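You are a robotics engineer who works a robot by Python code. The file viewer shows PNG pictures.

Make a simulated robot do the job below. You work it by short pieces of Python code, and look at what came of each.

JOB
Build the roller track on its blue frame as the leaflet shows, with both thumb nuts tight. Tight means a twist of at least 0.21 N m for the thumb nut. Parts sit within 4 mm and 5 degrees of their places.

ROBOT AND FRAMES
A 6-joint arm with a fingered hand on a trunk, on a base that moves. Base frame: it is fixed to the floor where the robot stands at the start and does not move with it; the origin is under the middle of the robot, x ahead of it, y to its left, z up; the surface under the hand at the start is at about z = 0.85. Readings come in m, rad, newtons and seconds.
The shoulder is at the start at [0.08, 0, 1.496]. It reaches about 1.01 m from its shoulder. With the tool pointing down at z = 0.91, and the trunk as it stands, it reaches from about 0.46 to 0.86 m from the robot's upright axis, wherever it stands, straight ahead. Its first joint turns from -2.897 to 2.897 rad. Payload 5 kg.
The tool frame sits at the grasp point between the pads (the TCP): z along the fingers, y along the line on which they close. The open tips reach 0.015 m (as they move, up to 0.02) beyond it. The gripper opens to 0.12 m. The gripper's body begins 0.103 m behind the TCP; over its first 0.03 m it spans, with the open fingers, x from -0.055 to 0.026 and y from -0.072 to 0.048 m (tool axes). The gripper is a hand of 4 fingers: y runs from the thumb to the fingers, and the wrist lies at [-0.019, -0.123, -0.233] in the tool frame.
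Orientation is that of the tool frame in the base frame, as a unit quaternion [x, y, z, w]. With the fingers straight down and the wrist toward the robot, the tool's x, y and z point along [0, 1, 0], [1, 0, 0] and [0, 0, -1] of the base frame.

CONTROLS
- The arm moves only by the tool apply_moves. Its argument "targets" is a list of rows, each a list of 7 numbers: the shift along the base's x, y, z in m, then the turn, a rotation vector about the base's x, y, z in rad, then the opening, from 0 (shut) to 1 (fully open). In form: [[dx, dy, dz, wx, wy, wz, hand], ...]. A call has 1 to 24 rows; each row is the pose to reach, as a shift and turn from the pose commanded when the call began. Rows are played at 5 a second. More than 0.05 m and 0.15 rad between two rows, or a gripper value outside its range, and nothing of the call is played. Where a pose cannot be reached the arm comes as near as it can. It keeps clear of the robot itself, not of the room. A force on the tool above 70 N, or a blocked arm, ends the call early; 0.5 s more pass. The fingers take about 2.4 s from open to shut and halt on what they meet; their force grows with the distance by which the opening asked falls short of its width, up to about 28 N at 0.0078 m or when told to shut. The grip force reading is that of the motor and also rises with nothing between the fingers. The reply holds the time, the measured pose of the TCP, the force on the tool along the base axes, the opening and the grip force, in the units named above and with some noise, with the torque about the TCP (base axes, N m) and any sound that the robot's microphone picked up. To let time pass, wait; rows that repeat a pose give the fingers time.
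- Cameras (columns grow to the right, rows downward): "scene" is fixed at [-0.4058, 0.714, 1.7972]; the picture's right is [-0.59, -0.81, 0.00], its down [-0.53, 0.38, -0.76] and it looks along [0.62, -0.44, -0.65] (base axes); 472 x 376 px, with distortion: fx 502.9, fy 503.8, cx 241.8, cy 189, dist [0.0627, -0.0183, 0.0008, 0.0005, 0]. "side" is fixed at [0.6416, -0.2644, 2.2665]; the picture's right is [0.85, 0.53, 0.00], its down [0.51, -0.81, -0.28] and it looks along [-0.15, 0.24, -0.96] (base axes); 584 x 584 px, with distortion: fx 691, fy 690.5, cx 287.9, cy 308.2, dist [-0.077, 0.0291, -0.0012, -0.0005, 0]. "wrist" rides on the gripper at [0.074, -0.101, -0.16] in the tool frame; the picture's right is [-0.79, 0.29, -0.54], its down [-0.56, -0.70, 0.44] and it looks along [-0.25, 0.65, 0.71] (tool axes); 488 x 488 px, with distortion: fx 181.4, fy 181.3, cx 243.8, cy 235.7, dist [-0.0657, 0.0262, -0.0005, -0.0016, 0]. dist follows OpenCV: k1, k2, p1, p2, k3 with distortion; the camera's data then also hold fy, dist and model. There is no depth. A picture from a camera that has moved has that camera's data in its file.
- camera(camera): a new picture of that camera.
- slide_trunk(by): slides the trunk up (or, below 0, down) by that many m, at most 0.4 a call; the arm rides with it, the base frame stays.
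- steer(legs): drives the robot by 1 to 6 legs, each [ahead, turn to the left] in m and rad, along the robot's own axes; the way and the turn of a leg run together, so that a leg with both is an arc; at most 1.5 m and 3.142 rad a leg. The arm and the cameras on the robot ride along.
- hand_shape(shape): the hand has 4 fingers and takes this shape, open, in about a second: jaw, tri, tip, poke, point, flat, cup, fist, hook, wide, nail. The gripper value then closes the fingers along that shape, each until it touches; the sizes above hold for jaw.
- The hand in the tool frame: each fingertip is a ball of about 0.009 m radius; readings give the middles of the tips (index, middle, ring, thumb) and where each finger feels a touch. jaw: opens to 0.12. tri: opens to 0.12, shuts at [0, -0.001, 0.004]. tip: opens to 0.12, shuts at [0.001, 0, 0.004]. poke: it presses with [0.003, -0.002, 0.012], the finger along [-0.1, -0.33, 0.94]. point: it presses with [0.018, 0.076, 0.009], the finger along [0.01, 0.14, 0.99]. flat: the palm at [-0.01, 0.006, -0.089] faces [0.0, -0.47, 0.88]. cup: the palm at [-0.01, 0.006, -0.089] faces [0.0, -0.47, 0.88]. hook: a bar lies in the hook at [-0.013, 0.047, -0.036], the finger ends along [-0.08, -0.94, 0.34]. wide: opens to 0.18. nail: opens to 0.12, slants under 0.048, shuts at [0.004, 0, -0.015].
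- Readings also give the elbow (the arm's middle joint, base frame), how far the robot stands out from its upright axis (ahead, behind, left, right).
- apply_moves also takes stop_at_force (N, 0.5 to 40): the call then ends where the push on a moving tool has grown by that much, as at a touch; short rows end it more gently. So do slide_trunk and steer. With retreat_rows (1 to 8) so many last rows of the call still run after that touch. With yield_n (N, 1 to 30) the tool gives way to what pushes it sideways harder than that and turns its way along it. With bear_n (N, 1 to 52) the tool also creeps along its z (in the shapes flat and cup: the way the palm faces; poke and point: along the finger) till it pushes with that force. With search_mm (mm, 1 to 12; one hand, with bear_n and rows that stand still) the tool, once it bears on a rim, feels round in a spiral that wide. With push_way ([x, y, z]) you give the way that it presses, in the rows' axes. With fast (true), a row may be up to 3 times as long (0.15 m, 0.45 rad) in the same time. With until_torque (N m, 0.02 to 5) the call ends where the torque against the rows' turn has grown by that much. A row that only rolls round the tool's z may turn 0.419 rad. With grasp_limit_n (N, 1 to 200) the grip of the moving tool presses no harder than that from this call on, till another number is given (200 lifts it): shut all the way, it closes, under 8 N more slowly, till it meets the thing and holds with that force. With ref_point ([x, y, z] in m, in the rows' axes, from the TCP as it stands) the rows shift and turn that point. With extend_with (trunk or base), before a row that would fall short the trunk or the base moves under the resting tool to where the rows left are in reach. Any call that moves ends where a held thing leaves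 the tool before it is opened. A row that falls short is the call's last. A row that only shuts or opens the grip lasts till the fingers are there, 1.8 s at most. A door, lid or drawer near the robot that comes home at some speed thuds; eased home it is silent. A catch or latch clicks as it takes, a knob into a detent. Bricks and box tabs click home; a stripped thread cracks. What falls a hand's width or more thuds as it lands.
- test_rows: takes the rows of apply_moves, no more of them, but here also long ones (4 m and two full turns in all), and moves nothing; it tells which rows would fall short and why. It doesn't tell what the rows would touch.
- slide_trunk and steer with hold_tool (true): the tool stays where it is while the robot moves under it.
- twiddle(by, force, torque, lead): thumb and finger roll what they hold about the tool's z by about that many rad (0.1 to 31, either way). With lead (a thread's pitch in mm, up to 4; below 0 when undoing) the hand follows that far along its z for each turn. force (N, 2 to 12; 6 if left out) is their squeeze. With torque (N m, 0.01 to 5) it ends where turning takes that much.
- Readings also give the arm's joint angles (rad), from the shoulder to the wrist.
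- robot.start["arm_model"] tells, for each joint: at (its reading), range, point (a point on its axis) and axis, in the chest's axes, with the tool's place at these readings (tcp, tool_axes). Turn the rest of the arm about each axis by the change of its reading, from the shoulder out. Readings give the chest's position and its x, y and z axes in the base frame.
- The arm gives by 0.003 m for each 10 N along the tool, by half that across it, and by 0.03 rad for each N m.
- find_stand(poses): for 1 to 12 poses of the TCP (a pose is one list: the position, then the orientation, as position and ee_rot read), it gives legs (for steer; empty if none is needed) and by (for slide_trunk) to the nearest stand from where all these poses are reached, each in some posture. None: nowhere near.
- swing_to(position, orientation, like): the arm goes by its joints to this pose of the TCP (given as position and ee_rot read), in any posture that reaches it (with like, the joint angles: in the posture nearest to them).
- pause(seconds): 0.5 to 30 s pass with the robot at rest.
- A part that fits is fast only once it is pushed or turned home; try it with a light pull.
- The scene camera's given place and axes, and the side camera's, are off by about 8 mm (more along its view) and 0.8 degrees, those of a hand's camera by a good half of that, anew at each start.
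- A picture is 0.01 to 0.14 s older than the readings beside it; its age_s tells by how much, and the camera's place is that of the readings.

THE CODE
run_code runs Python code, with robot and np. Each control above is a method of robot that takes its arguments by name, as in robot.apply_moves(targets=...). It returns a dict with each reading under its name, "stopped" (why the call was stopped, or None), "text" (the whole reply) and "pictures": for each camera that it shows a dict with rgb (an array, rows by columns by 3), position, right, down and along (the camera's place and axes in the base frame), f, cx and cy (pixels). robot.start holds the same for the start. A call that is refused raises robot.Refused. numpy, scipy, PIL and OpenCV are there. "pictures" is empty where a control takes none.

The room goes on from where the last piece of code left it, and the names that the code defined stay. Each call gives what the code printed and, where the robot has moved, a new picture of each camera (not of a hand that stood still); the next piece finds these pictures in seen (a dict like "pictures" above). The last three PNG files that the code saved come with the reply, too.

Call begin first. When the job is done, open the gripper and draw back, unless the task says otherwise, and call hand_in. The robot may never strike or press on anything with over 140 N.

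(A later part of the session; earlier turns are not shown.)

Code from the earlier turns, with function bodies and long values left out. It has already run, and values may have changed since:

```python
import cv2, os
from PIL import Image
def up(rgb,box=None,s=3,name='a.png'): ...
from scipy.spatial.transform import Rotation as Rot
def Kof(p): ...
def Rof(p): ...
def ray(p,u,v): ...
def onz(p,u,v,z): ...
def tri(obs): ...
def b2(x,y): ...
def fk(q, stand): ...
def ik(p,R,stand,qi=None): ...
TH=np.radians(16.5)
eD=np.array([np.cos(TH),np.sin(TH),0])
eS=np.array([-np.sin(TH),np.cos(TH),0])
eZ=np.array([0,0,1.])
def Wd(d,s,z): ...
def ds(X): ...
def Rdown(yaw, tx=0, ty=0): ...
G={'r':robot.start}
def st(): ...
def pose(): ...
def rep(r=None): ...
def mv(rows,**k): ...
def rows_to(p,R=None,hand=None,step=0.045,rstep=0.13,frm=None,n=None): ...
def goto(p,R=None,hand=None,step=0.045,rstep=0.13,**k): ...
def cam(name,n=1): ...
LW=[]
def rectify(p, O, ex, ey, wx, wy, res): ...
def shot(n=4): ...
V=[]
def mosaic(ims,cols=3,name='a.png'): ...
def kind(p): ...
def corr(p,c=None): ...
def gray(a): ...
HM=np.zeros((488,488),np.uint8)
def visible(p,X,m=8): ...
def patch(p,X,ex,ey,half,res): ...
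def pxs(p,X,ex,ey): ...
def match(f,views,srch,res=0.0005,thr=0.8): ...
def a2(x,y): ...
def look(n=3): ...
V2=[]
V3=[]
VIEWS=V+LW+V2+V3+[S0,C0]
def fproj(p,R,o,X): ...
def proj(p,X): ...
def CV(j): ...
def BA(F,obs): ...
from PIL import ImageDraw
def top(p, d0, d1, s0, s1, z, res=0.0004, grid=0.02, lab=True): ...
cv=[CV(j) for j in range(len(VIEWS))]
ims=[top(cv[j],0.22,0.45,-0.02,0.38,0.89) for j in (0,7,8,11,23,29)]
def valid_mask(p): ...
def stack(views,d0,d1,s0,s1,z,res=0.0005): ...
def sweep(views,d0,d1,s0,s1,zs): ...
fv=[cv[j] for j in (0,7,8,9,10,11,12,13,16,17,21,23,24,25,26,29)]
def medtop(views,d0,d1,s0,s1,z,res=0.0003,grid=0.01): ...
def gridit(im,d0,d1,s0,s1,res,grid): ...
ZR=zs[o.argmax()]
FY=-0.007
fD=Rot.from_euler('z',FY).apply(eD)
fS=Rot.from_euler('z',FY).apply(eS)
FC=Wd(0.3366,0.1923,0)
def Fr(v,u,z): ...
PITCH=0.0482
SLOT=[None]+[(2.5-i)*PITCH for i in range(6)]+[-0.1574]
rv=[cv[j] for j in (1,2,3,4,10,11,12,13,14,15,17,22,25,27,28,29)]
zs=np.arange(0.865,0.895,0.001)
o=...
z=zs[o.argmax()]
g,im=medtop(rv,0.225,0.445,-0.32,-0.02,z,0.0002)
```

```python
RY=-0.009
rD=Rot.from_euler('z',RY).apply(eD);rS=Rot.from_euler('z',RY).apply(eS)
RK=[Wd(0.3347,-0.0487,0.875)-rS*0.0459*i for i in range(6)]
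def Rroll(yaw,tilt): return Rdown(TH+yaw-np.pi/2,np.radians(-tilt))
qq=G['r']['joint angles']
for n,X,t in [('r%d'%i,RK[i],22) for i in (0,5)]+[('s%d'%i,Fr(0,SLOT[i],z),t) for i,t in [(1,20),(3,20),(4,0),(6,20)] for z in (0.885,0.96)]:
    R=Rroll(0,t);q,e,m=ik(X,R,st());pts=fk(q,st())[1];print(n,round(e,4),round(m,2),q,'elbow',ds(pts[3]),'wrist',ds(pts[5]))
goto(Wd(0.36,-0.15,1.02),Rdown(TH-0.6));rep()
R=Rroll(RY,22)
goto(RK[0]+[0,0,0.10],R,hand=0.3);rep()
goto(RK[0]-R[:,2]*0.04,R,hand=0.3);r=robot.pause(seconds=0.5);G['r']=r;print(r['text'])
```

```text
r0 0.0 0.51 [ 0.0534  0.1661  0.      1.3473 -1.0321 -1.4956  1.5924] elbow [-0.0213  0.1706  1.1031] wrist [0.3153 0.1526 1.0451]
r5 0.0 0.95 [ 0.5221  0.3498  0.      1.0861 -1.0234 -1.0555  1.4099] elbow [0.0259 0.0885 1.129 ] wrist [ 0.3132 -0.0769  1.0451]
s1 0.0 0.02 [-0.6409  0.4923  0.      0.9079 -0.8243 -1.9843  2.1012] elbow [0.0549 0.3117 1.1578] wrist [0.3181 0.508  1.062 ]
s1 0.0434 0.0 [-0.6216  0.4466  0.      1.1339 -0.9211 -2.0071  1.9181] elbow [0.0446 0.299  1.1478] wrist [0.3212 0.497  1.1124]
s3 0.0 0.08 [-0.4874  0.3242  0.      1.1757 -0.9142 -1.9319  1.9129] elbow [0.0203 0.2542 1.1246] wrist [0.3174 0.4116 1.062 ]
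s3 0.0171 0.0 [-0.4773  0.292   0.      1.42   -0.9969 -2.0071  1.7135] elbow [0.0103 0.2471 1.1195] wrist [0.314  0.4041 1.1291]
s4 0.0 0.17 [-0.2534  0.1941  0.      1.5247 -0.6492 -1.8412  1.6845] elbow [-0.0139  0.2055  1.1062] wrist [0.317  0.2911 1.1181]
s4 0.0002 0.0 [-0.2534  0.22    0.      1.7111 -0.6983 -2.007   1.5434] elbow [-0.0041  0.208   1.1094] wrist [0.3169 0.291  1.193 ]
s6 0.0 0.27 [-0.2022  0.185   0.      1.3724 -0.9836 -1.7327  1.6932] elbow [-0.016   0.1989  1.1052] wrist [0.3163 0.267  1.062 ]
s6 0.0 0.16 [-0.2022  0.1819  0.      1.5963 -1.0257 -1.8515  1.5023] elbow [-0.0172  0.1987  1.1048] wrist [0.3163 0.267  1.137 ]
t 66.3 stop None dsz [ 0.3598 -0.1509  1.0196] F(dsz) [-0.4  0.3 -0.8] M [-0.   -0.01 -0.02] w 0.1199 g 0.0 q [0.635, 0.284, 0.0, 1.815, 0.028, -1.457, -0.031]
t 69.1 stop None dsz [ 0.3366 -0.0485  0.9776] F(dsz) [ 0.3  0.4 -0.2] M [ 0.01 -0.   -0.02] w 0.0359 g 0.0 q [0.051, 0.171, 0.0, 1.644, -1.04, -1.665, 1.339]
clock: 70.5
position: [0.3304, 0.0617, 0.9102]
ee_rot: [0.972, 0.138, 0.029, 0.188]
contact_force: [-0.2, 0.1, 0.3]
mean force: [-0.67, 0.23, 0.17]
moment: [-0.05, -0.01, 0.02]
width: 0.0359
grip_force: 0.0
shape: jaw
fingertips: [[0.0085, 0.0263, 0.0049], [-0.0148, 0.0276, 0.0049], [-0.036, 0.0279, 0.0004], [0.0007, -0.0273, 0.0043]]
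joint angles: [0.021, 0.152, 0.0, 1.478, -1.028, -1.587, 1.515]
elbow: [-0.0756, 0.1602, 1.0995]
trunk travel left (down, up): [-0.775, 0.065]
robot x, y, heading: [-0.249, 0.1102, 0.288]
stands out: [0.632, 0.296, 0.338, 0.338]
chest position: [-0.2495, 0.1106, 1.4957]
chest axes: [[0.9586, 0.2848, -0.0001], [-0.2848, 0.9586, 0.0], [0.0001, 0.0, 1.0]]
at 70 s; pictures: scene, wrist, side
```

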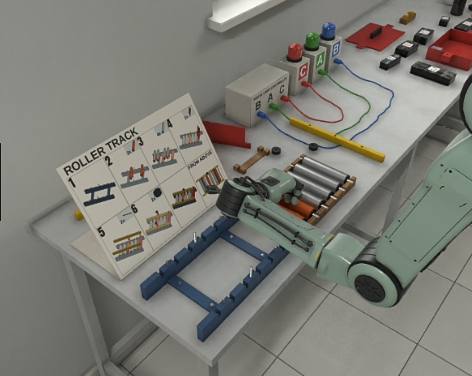

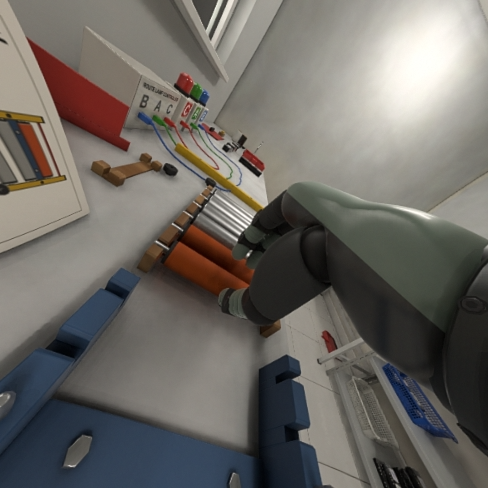

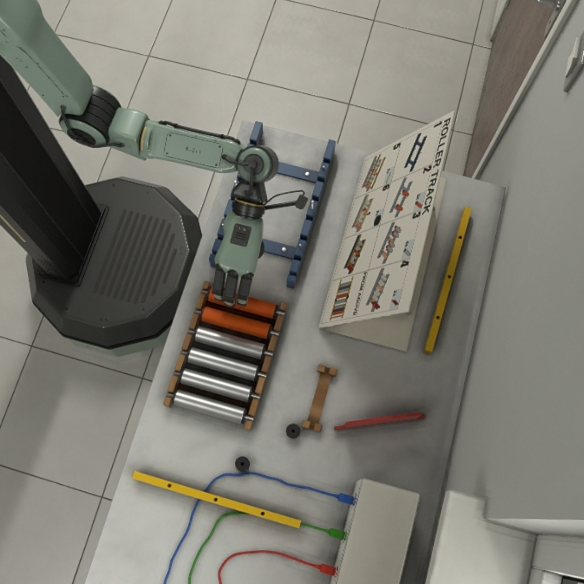

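```python
qq=G['r']['joint angles']
T=[('r%d'%i,RK[i]+[0,0,dz],t) for i in (0,5) for dz,t in ((0,22),(0.07,22))]+[('s%d'%i,Fr(0,SLOT[i],z),t) for i,t in [(1,20),(4,0)] for z in (0.885,0.96)]
for sd,ss,cz in [(-0.207,0.176,1.556),(-0.207,0.3,1.496),(-0.207,0.3,1.556),(-0.207,0.38,1.556),(-0.3,0.3,1.556),(-0.3,0.176,1.556),(-0.26,0.34,1.556)]:
    b=Wd(sd,ss,0);s_=(b[0],b[1],TH,cz)
    o=[ik(X,Rroll(0,t),s_,qq) for n,X,t in T]
    print(sd,ss,cz,[(round(e,3),round(m,2)) for q,e,m in o])
up(seen['wrist']['rgb'],(130,170,330,370),5,'a.png')
up(seen['side']['rgb'],(170,230,310,370),7,'b.png')
```

```text
-0.207 0.176 1.556 [(np.float64(0.0), np.float64(0.61)), (np.float64(0.0), np.float64(0.49)), (np.float64(0.0), np.float64(0.75)), (np.float64(0.0), np.float64(0.93)), (np.float64(0.0), np.float64(0.23)), (np.float64(0.005), np.float64(0.0)), (np.float64(0.0), np.float64(0.3)), (np.float64(0.0), np.float64(0.13))]
-0.207 0.3 1.496 [(np.float64(0.0), np.float64(0.75)), (np.float64(0.0), np.float64(0.63)), (np.float64(0.0), np.float64(0.6)), (np.float64(0.0), np.float64(0.96)), (np.float64(0.0), np.float64(0.1)), (np.float64(0.007), np.float64(0.0)), (np.float64(0.0), np.float64(0.32)), (np.float64(0.0), np.float64(0.15))]
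-0.207 0.3 1.556 [(np.float64(0.0), np.float64(0.85)), (np.float64(0.0), np.float64(0.73)), (np.float64(0.02), np.float64(0.17)), (np.float64(0.0), np.float64(0.67)), (np.float64(0.0), np.float64(0.23)), (np.float64(0.0), np.float64(0.07)), (np.float64(0.0), np.float64(0.46)), (np.float64(0.0), np.float64(0.28))]
-0.207 0.38 1.556 [(np.float64(0.0), np.float64(0.81)), (np.float64(0.0), np.float64(0.88)), (np.float64(0.059), np.float64(0.17)), (np.float64(0.02), np.float64(0.17)), (np.float64(0.0), np.float64(0.32)), (np.float64(0.0), np.float64(0.19)), (np.float64(0.0), np.float64(0.57)), (np.float64(0.0), np.float64(0.39))]
-0.3 0.3 1.556 [(np.float64(0.003), np.float64(0.17)), (np.float64(0.0), np.float64(0.76)), (np.float64(0.07), np.float64(0.17)), (np.float64(0.033), np.float64(0.17)), (np.float64(0.007), np.float64(0.17)), (np.float64(0.0), np.float64(0.23)), (np.float64(0.0), np.float64(0.56)), (np.float64(0.0), np.float64(0.36))]
-0.3 0.176 1.556 [(np.float64(0.0), np.float64(0.51)), (np.float64(0.0), np.float64(0.55)), (np.float64(0.026), np.float64(0.17)), (np.float64(0.0), np.float64(0.56)), (np.float64(0.039), np.float64(0.17)), (np.float64(0.006), np.float64(0.17)), (np.float64(0.0), np.float64(0.44)), (np.float64(0.0), np.float64(0.24))]
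-0.26 0.34 1.556 [(np.float64(0.0), np.float64(0.57)), (np.float64(0.0), np.float64(0.81)), (np.float64(0.066), np.float64(0.17)), (np.float64(0.028), np.float64(0.17)), (np.float64(0.0), np.float64(0.36)), (np.float64(0.0), np.float64(0.19)), (np.float64(0.0), np.float64(0.55)), (np.float64(0.0), np.float64(0.37))]
at 70 s; pictures: a.png, b.png
```

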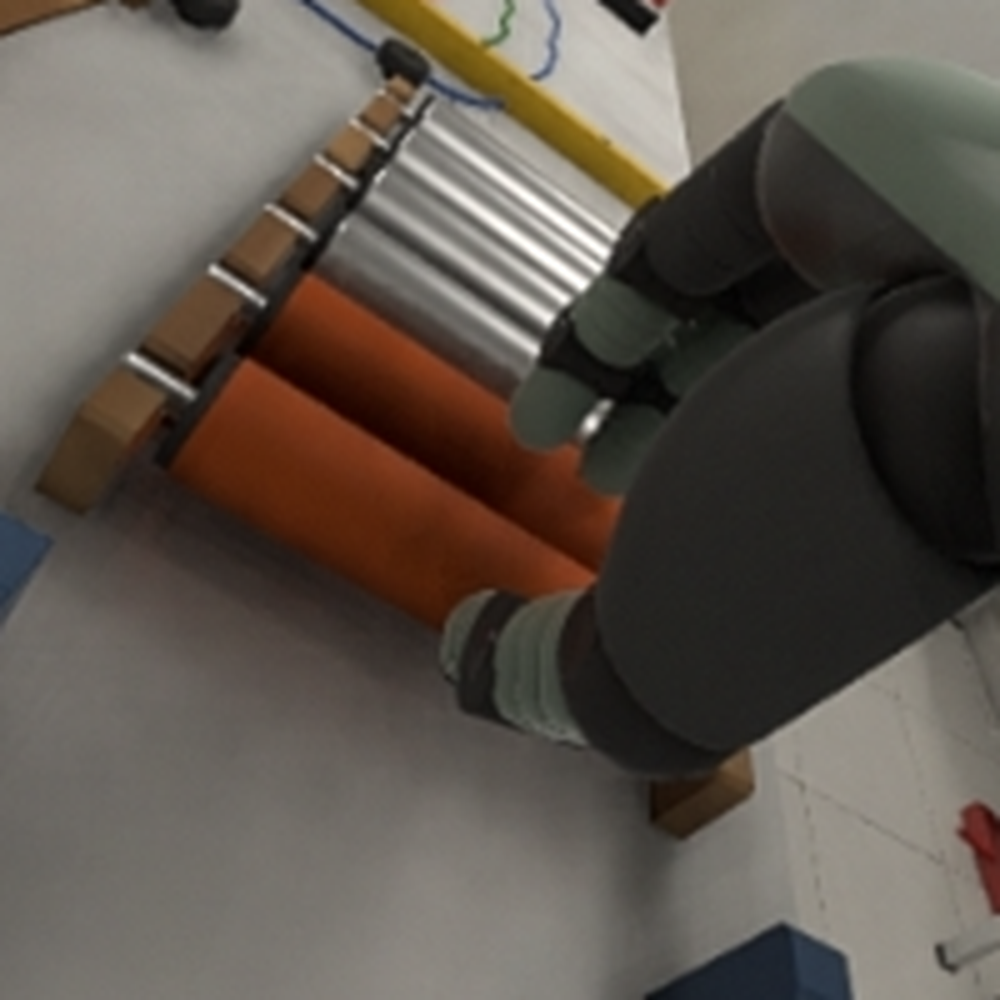

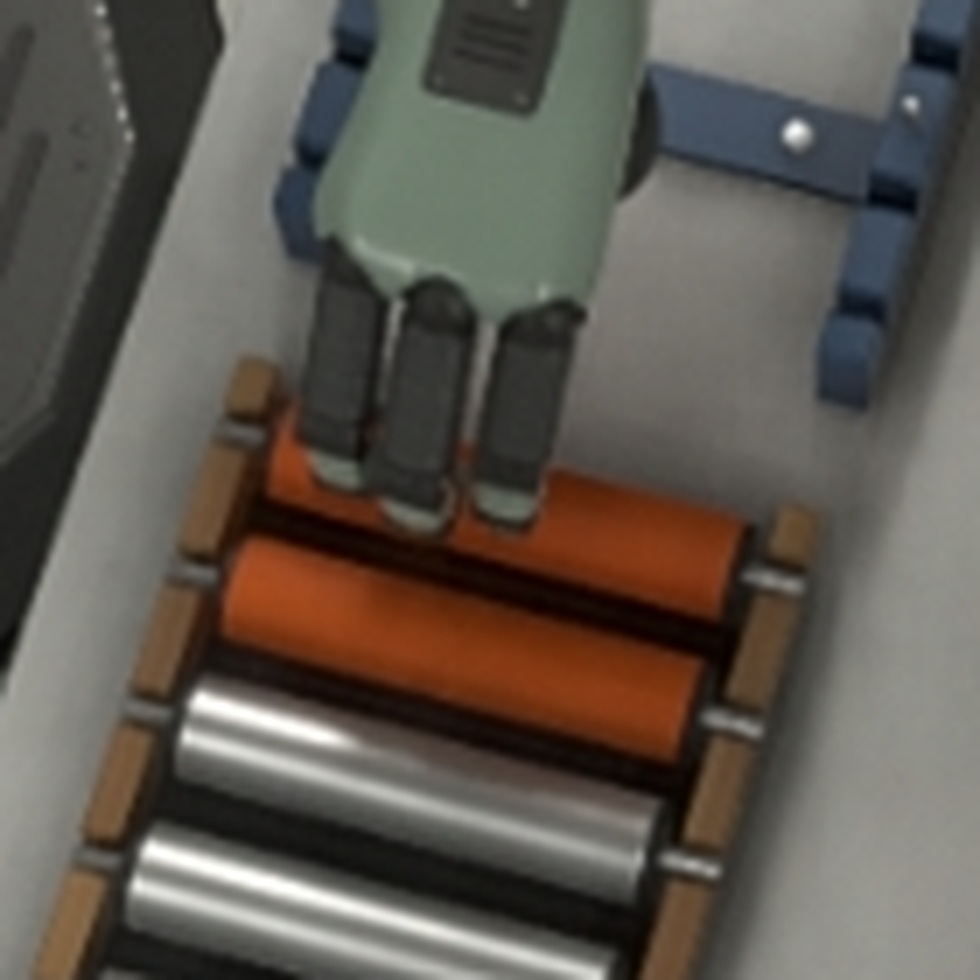

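```python
r=robot.slide_trunk(by=0.055);G['r']=r;rep()
R=Rroll(RY,22)
goto(RK[0]-R[:,2]*0.03,R);goto(RK[0]-R[:,2]*0.025,R);rep()
def inhand(X):
    p,R=pose();return R.T@(X-p)
print(inhand(RK[0]),Rot.from_matrix(pose()[1]@R.T).as_rotvec())
r=goto(RK[0]-R[:,2]*0.0055,R,step=0.004,stop_at_force=3);print(r['text']);print(inhand(RK[0]))
w=look();up(w['rgb'],(130,170,330,370),5,'a.png')
```

```text
t 71.7 stop None dsz [ 0.3351 -0.0332  0.9655] F(dsz) [-0.7  0.1  1.4] M [ 0.01  0.02 -0.01] w 0.0359 g 0.2 q [0.021, 0.152, 0.0, 1.478, -1.028, -1.587, 1.515]
t 73.2 stop None dsz [ 0.3363 -0.0411  0.9   ] F(dsz) [ 0.3 -0.3  0.4] M [ 0.05 -0.    0.02] w 0.0359 g 0.1 q [0.035, 0.188, 0.0, 1.234, -1.035, -1.471, 1.679]
[-0.0014 -0.0022  0.026 ] [0.001  0.0061 0.004 ]
clock: 74.7
position: [0.3321, 0.0524, 0.8789]
ee_rot: [0.972, 0.138, 0.03, 0.188]
contact_force: [-0.2, 0.0, 0.1]
moment: [-0.03, -0.02, -0.02]
width: 0.0359
grip_force: 0.1
shape: jaw
fingertips: [[0.0085, 0.0263, 0.0049], [-0.0148, 0.0276, 0.0049], [-0.036, 0.0279, 0.0004], [0.0007, -0.0273, 0.0043]]
joint angles: [0.045, 0.199, 0.0, 1.157, -1.044, -1.426, 1.742]
elbow: [-0.0575, 0.1637, 1.1605]
joints allow a turn about the tool's z of: [1.222, -4.538]
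trunk travel left (down, up): [-0.83, 0.01]
robot x, y, heading: [-0.249, 0.1102, 0.288]
stands out: [0.632, 0.296, 0.338, 0.338]
chest position: [-0.2471, 0.1098, 1.5506]
chest axes: [[0.9586, 0.2848, 0.0], [-0.2848, 0.9586, 0.0], [0.0, 0.0, 1.0]]
[0.0014 0.0028 0.0054]
at 75 s; pictures: scene, wrist, side, a.png
```

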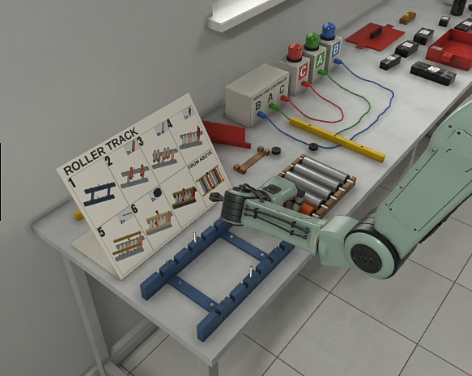

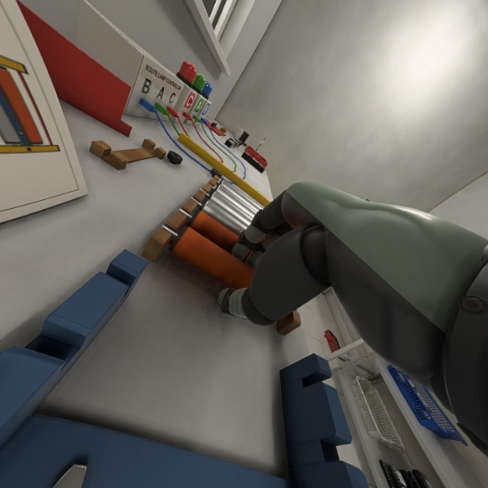

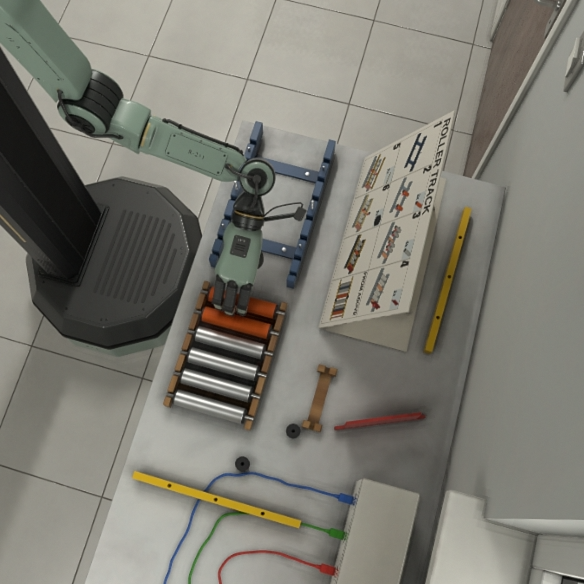

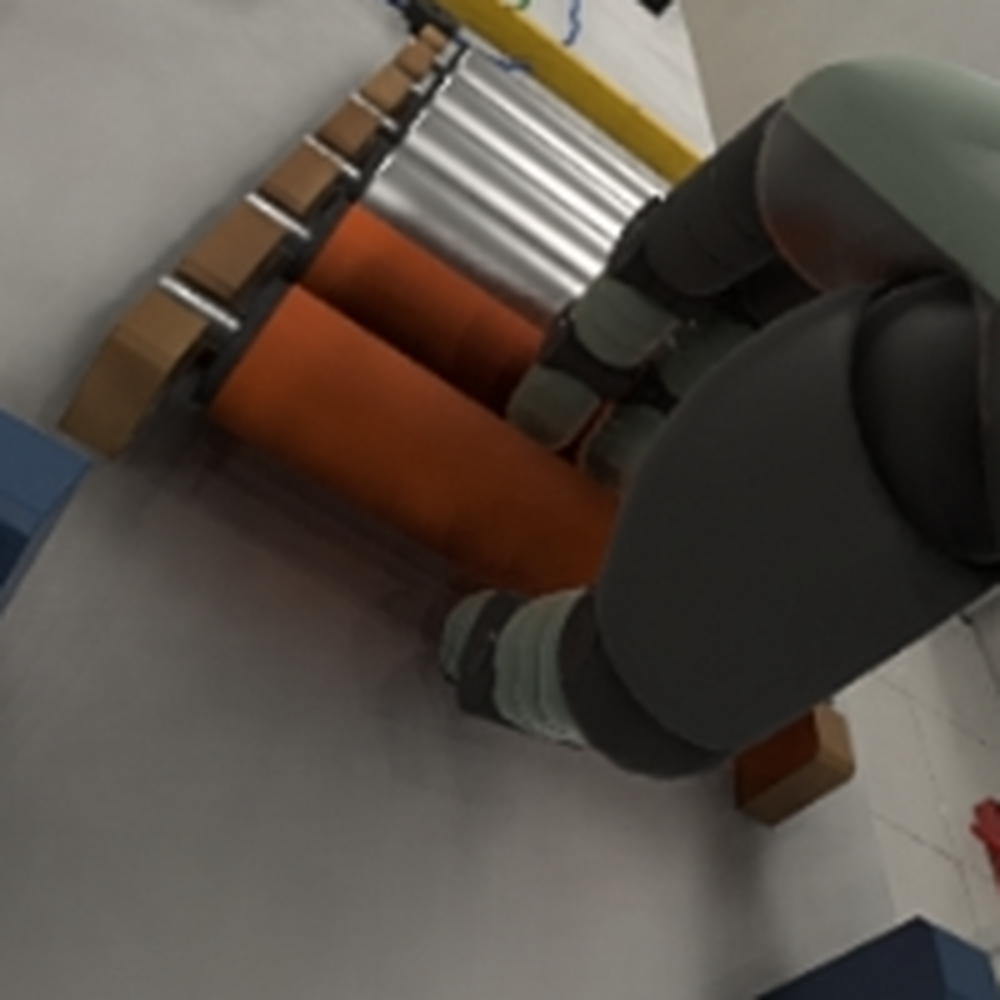

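```python
for v in V2+V3+[w]:
    print(v['R'].T@(v['position']-v['tcp']), Rot.from_matrix(v['R'].T@Rof(v).T).as_rotvec())
CAMT=np.mean([v['R'].T@(v['position']-v['tcp']) for v in V2+V3],0);CAMR=Rot.from_matrix([v['R'].T@Rof(v).T for v in V2+V3]).mean().as_matrix()
def circ(c,a,r,n=40):
    a=a/np.linalg.norm(a);e1=np.cross(a,[0.3,0.5,0.81]);e1/=np.linalg.norm(e1);e2=np.cross(a,e1);t=np.linspace(0,2*np.pi,n)[:,None]
    return c+r*(np.cos(t)*e1+np.sin(t)*e2)
def seg(a,b,n=20): return np.linspace(a,b,n)
def cyl(p,a,b,r):
    ax=(b-a)/np.linalg.norm(b-a);o=p['position']-a;o=o-ax*(o@ax);D=np.linalg.norm(o);e1=o/D;e2=np.cross(ax,e1);c=r/D;s=np.sqrt(1-c*c)
    return [circ(a,ax,r),circ(b,ax,r)]+[seg(a+r*(c*e1+k*s*e2),b+r*(c*e1+k*s*e2)) for k in(1,-1)]
def roller(p,c,ax): return cyl(p,c-ax*0.0755,c+ax*0.0755,0.016)+cyl(p,c+ax*0.0755,c+ax*0.093,0.003)+cyl(p,c-ax*0.0755,c-ax*0.093,0.003)
ZT=0.895
def frame_lines():
    L=[]
    for v in(-0.0867,0.0867):
        e=[0.1755]+[x for u in SLOT[1:] for x in(u+0.006,u-0.006)]+[-0.1755]
        for a,b in zip(e[::2],e[1::2]):
            c=[Fr(v-0.008,a,ZT),Fr(v+0.008,a,ZT),Fr(v+0.008,b,ZT),Fr(v-0.008,b,ZT)]
            L+=[seg(c[i],c[(i+1)%4],6) for i in range(4)]
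        for u,h in((0,0.027),(2*PITCH,0.01),(-2*PITCH,0.01)): L.append(seg(Fr(v,u,ZT),Fr(v,u,ZT+h),4))
    return L
def overlay(p,lines,box=None,s=4,name='a.png',gam=0.7,col=(0,255,0,160)):
    h,w_=p['rgb'].shape[:2];box=box or(0,0,w_,h)
    im=np.clip(255*(p['rgb']/255.)**gam,0,255).astype(np.uint8)
    I=Image.fromarray(im).crop(box);I=I.resize((int(I.width*s),int(I.height*s)),Image.BICUBIC);D=ImageDraw.Draw(I,'RGBA')
    R=Rof(p)
    for l in lines:
        Xc=(l-p['position'])@R.T;ok=(Xc[:,2]>0.01)&(np.hypot(Xc[:,0],Xc[:,1])<2.2*Xc[:,2])
        if ok.sum()<2: continue
        uv=(proj(p,l[ok])-box[:2]+0.5)*s-0.5;D.line([tuple(x) for x in uv],fill=col)
    if name: I.save(name)
    return np.array(I)
def tips(p,r=None):
    r=r or G['r'];P_,R=np.array(r['position']),Rot.from_quat(r['ee_rot']).as_matrix()
    return [circ(P_+R@t,P_+R@t-p['position'],0.009) for t in np.array(r['fingertips'])]
p=corr(w);overlay(p,roller(p,RK[0],rD)+roller(p,RK[1],rD)+frame_lines()+tips(p),(0,150,360,488),4);
```

```text
[ 0.0744 -0.1008 -0.1593] [-0.6092  0.8446  2.4539]
[ 0.0739 -0.1022 -0.1578] [-0.609   0.8372  2.4507]
[ 0.0737 -0.0996 -0.1594] [-0.6109  0.8397  2.4546]
[ 0.0729 -0.1024 -0.1602] [-0.6084  0.8449  2.4522]
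[ 0.0731 -0.0998 -0.1585] [-0.6082  0.8418  2.4523]
[ 0.0728 -0.1025 -0.1592] [-0.6085  0.8378  2.4522]
[ 0.073  -0.102  -0.1607] [-0.6047  0.8374  2.4551]
[ 0.0728 -0.0987 -0.1607] [-0.6098  0.8374  2.4545]
[ 0.0731 -0.1004 -0.1595] [-0.6093  0.8381  2.4568]
[ 0.0738 -0.0991 -0.1587] [-0.6095  0.839   2.4534]
[ 0.0742 -0.1015 -0.161 ] [-0.6098  0.8434  2.451 ]
[ 0.0749 -0.1008 -0.1598] [-0.6105  0.8384  2.4555]
[ 0.0751 -0.1008 -0.1601] [-0.608   0.8389  2.4536]
at 75 s; pictures: a.png
```

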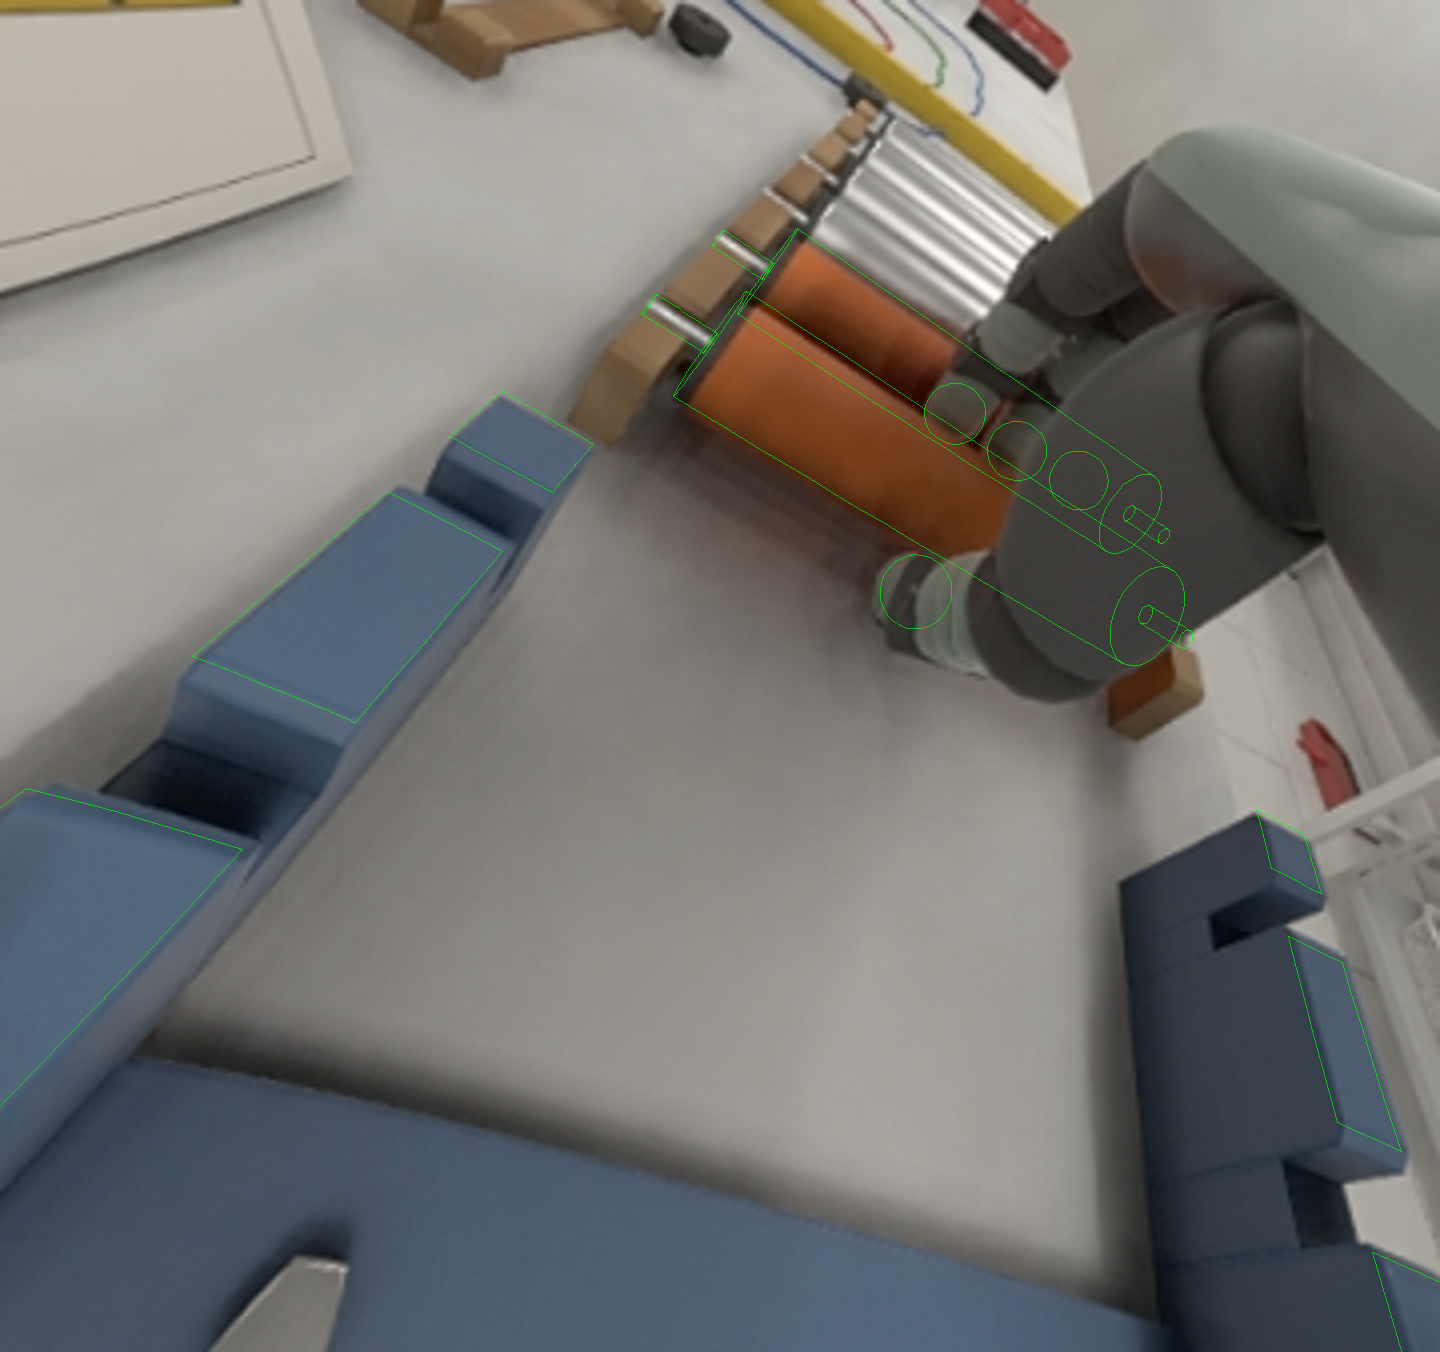

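```python
CAMT=np.array([0.0739,-0.1009,-0.1598])
def cpose(p):
    R=Rof(p).T@CAMR.T;return np.array(p['position'])-R@CAMT,R
def pose():
    return cpose(robot.camera(camera='wrist')['pictures']['wrist'])
def tips(p,w_=None):
    P_,R=cpose(w_) if w_ else pose()
    return [circ(P_+R@t,P_+R@t-p['position'],0.009) for t in np.array(G['r']['fingertips'])]
print(inhand(RK[0]))
R=Rroll(RY,22)
for i in range(3):
    mv([[0,0,0,0,0,0,0.3]]);print(inhand(RK[0]),ds(G['r']['position']),ds(pose()[0]))
```

```text
[-0.0002  0.0028  0.0058]
[-0.0002  0.0028  0.0057] [ 0.3335 -0.044   0.8791] [ 0.3349 -0.044   0.8793]
[-0.0002  0.0028  0.0058] [ 0.3334 -0.044   0.8791] [ 0.3348 -0.044   0.8794]
[-0.0002  0.0028  0.0058] [ 0.3334 -0.044   0.8791] [ 0.3348 -0.044   0.8794]
at 76 s; pictures: scene, wrist, side
```

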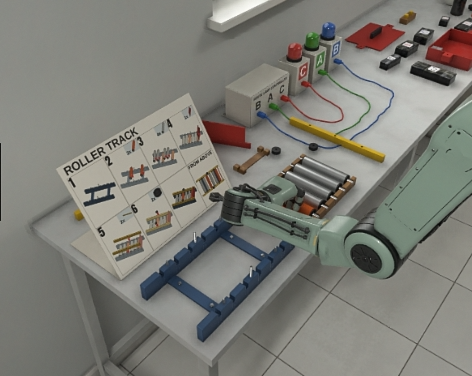

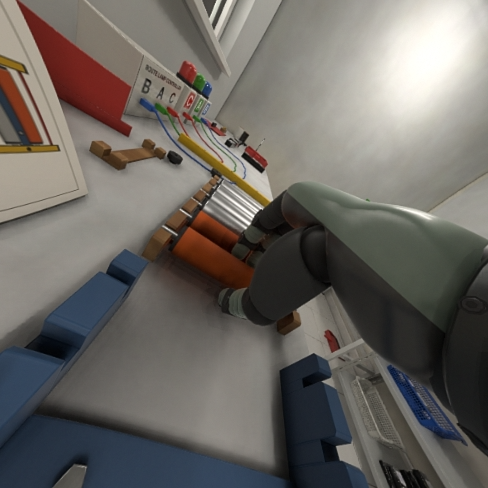

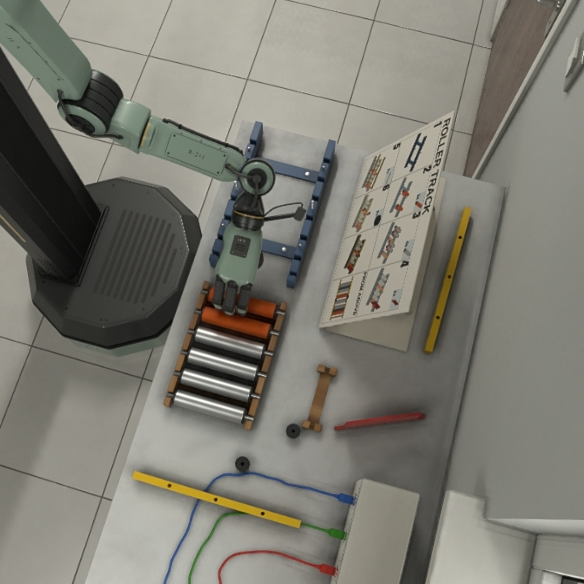

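```python
p,R=pose()
r=mv([np.r_[R@[0,0.0008,0.0005],0,0,0,0.3],np.r_[R@[0,0.0015,0.001],0,0,0,0.3]],stop_at_force=3);rep();print(inhand(RK[0]))
r=mv([[0,0,0,0,0,0,0.0]]*3,grasp_limit_n=14);print(r['text']);print(inhand(RK[0]))
w=look();p=corr(w);overlay(p,roller(p,RK[0],rD)+roller(p,RK[1],rD)+tips(p),(130,190,330,360),6);
```

```text
t 76.7 stop None dsz [ 0.3338 -0.0464  0.8791] F(dsz) [ 0.4  0.1 -0.4] M [ 0.03 -0.05  0.  ] w 0.0359 g 0.1 q [0.049, 0.197, 0.0, 1.157, -1.045, -1.422, 1.74]
[-0.0006  0.0018  0.0043]
clock: 78.1
position: [0.3333, 0.0499, 0.8791]
ee_rot: [0.972, 0.138, 0.028, 0.188]
contact_force: [1.4, -1.5, -0.4]
mean force: [0.08, -0.67, 0.76]
moment: [-0.01, 0.04, 0.09]
width: 0.0283
grip_force: 14.1
shape: jaw
fingertips: [[0.0085, 0.0219, 0.0042], [-0.0132, 0.0235, 0.0048], [-0.0361, 0.0219, 0.0005], [-0.0006, -0.0228, 0.0023]]
touch: [[0.0076, 0.0153, 0.0058], [-0.0144, 0.0159, 0.0051], [-0.0362, 0.0144, 0.0015], [-0.0001, -0.0151, 0.0041]]
joint angles: [0.049, 0.197, 0.0, 1.159, -1.045, -1.421, 1.737]
elbow: [-0.0587, 0.1626, 1.1605]
joints allow a turn about the tool's z of: [1.222, -4.363]
trunk travel left (down, up): [-0.83, 0.01]
robot x, y, heading: [-0.249, 0.1102, 0.288]
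stands out: [0.631, 0.296, 0.338, 0.338]
chest position: [-0.247, 0.1095, 1.5506]
chest axes: [[0.9586, 0.2848, 0.0], [-0.2848, 0.9586, 0.0002], [0.0001, -0.0002, 1.0]]
[0.0008 0.0025 0.0038]
at 79 s; pictures: scene, wrist, side, a.png
```

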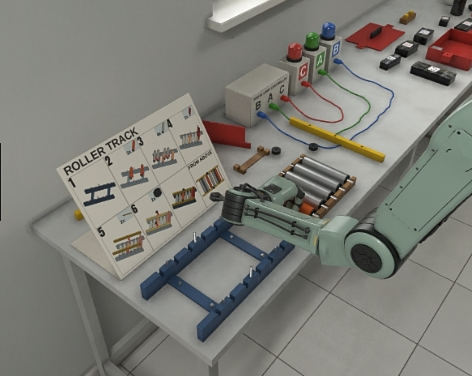

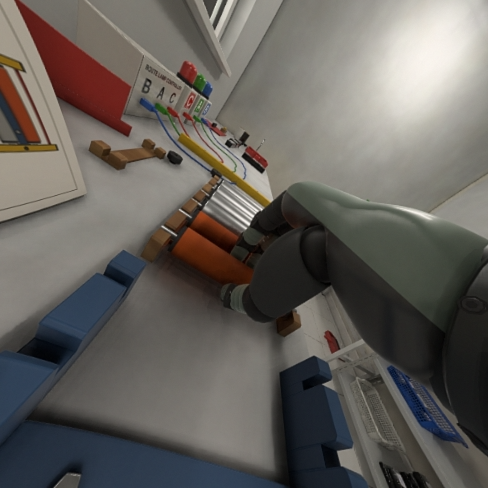

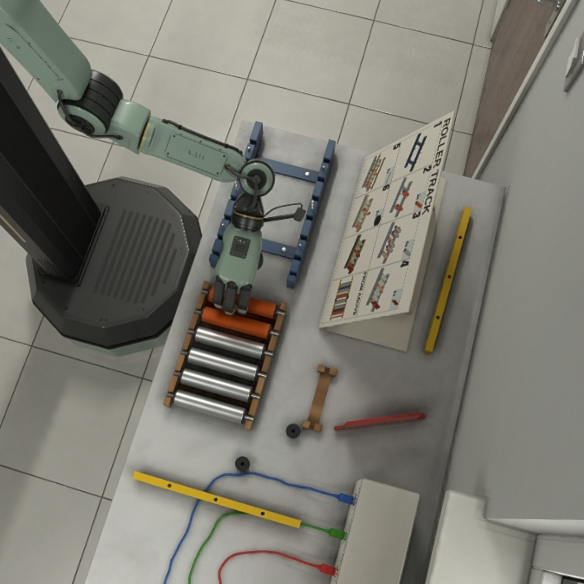

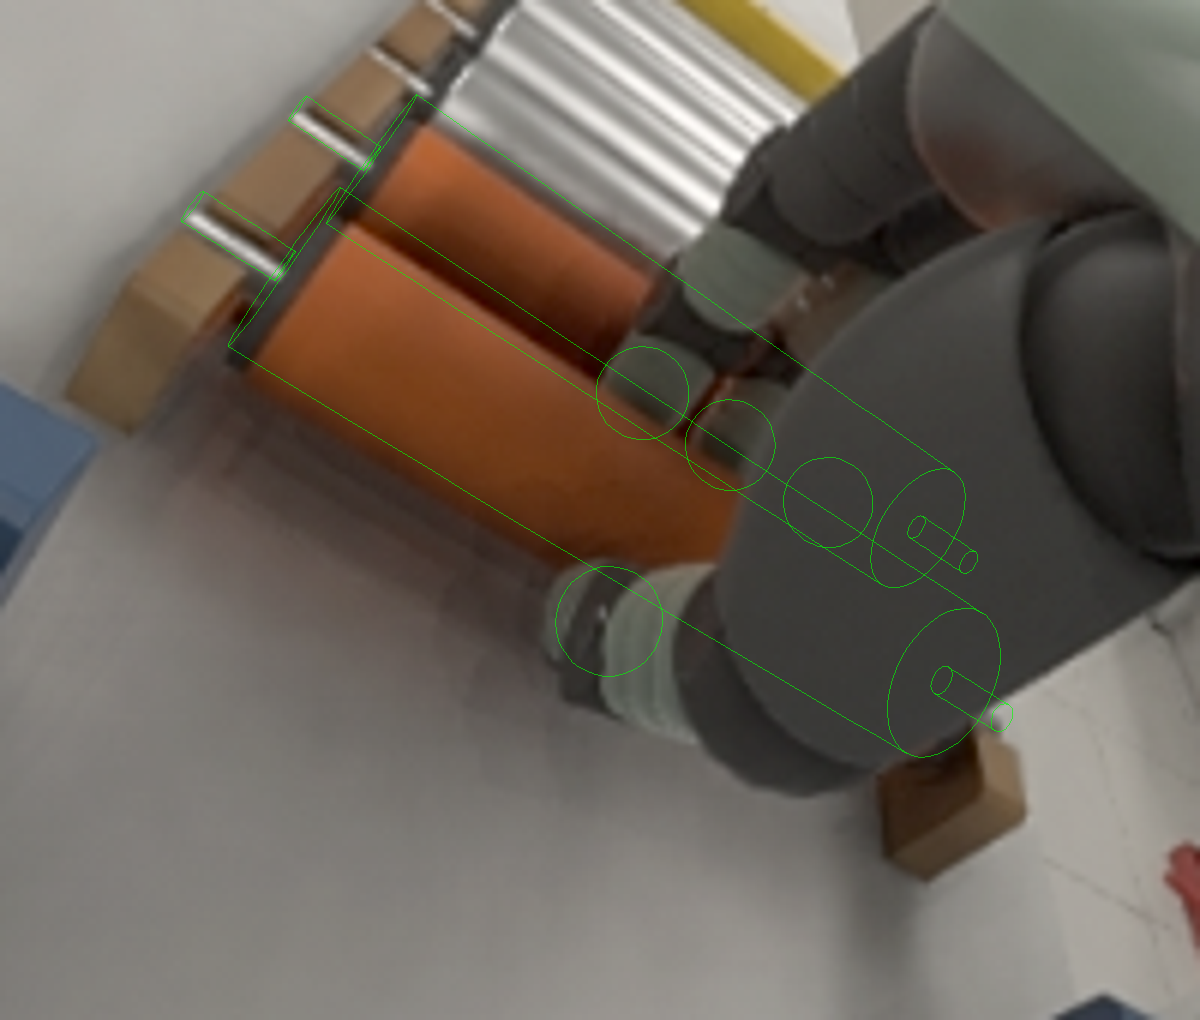

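```python
r=mv([[0,0,0.004*(i+1),0,0,0,0] for i in range(4)]+[[0,0,0.016+0.012*(i+1),0,0,0,0] for i in range(4)]);rep()
w=look();print(G['r']['text'])
def showheld(w,c=(0,0.0002,0.006),ax=(1,0,0),name='a.png',extra=[],box=(130,190,330,360),s=6):
    P_,R=cpose(w);p=corr(w)
    overlay(p,roller(p,P_+R@np.array(c),R@np.array(ax,float))+extra,box,s,name)
showheld(w)
```

```text
t 80.6 stop None dsz [ 0.3335 -0.046   0.9419] F(dsz) [-0.2  0.3 -1.6] M [ 0.    0.   -0.01] w 0.0259 g 14.0 q [0.051, 0.155, 0.0, 1.407, -1.026, -1.525, 1.559]
clock: 81.1
position: [0.3329, 0.0505, 0.9414]
ee_rot: [0.972, 0.137, 0.029, 0.188]
contact_force: [0.4, -0.1, -1.9]
mean force: [0.12, -0.64, -1.94]
moment: [0.02, -0.01, 0.01]
width: 0.0258
grip_force: 14.2
shape: jaw
fingertips: [[0.0068, 0.0233, 0.0052], [-0.0142, 0.0215, 0.0052], [-0.0349, 0.0197, 0.001], [0.0012, -0.0235, 0.0031]]
touch: [[0.0066, 0.0163, 0.0058], [-0.0141, 0.0151, 0.0063], [-0.0355, 0.013, 0.0024], [0.0004, -0.0153, 0.0035]]
joint angles: [0.051, 0.155, 0.0, 1.405, -1.028, -1.525, 1.56]
elbow: [-0.0729, 0.1564, 1.1544]
trunk travel left (down, up): [-0.83, 0.01]
robot x, y, heading: [-0.249, 0.1102, 0.288]
stands out: [0.631, 0.296, 0.338, 0.338]
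chest position: [-0.2469, 0.1097, 1.5506]
chest axes: [[0.9586, 0.2848, -0.0001], [-0.2848, 0.9586, 0.0001], [0.0002, -0.0001, 1.0]]
at 81 s; pictures: scene, wrist, side, a.png
```

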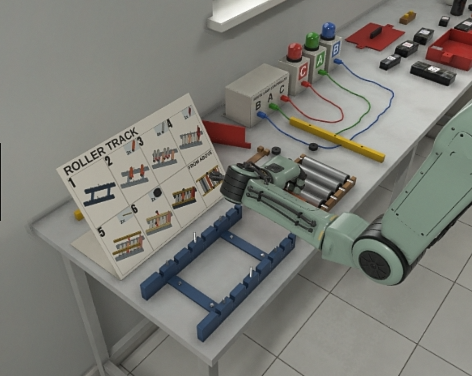

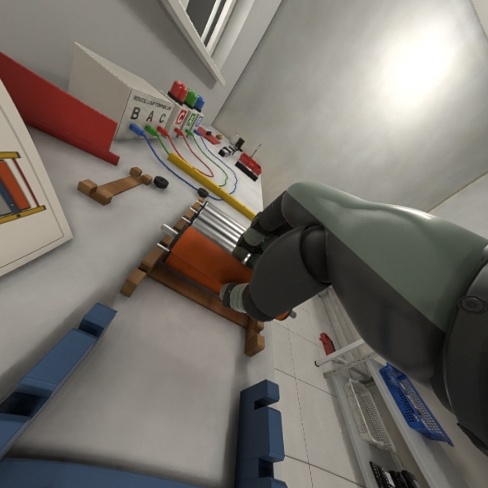

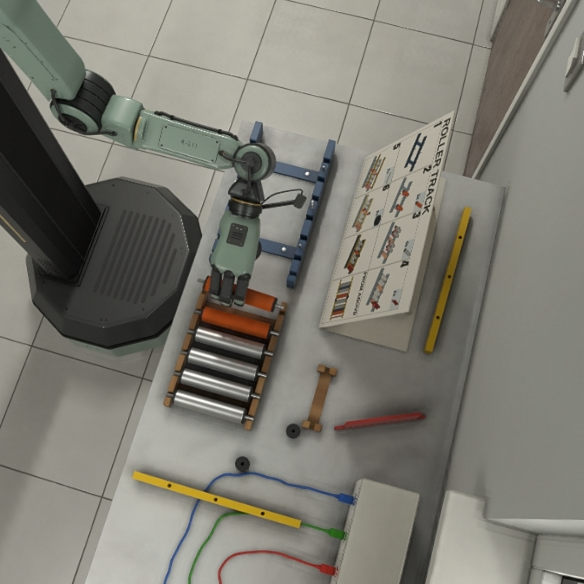

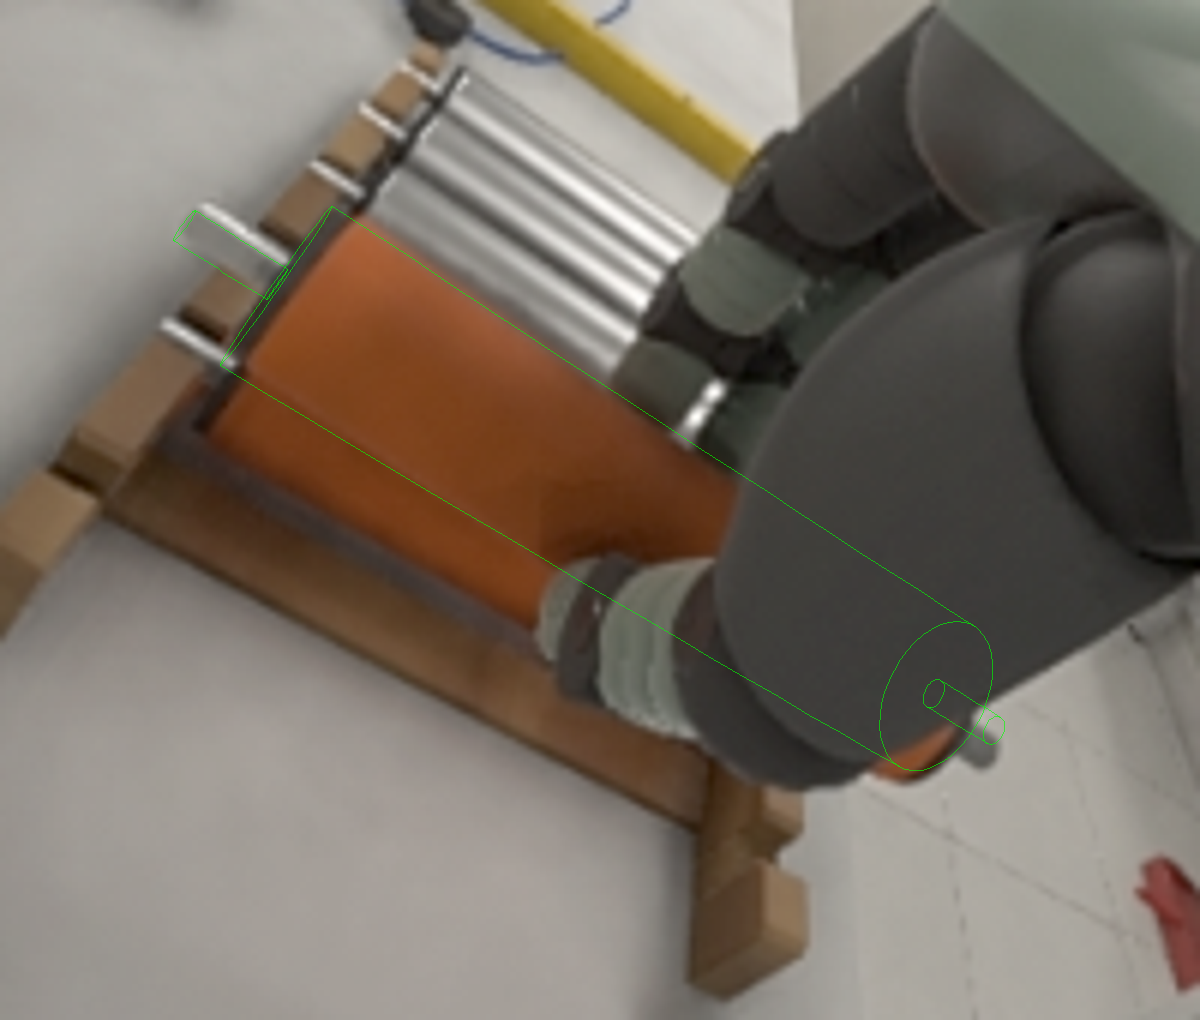

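```python
R=Rroll(FY,15)
p,_=pose();goto(p+[0,0,0.02]);goto(Fr(0,SLOT[3],0.96),R,step=0.03);rep()
goto(Fr(0,SLOT[3],0.925),R,step=0.02)
w=look();print(G['r']['fingertips'],G['r'].get('touch'))
sv=cam('side',3)
P_,R=cpose(w);c=P_+R@[0,0.0002,0.006];ax=R@np.array([1,0.07,0]);ax/=np.linalg.norm(ax)
p=corr(w);overlay(p,roller(p,c,ax)+frame_lines(),(110,190,330,380),5,'a.png')
p=corr(sv);overlay(p,roller(p,c,ax)+frame_lines(),(215,150,335,250),9,'b.png');
```

```text
t 84.1 stop None dsz [0.3368 0.2159 0.9616] F(dsz) [-0.2 -0.8 -2.1] M [ 0.02  0.01 -0.01] w 0.025 g 14.2 q [-0.456, 0.295, 0.0, 1.333, -0.873, -1.972, 1.829]
[[0.0073, 0.0219, 0.0052], [-0.0142, 0.0215, 0.0052], [-0.036, 0.0203, 0.0001], [0.0004, -0.0234, 0.0044]] [[0.0073, 0.0162, 0.0063], [-0.0143, 0.0152, 0.0058], [-0.0359, 0.0141, 0.0015], [0.0007, -0.0165, 0.004]]
at 85 s; pictures: scene, wrist, side, a.png, b.png
```

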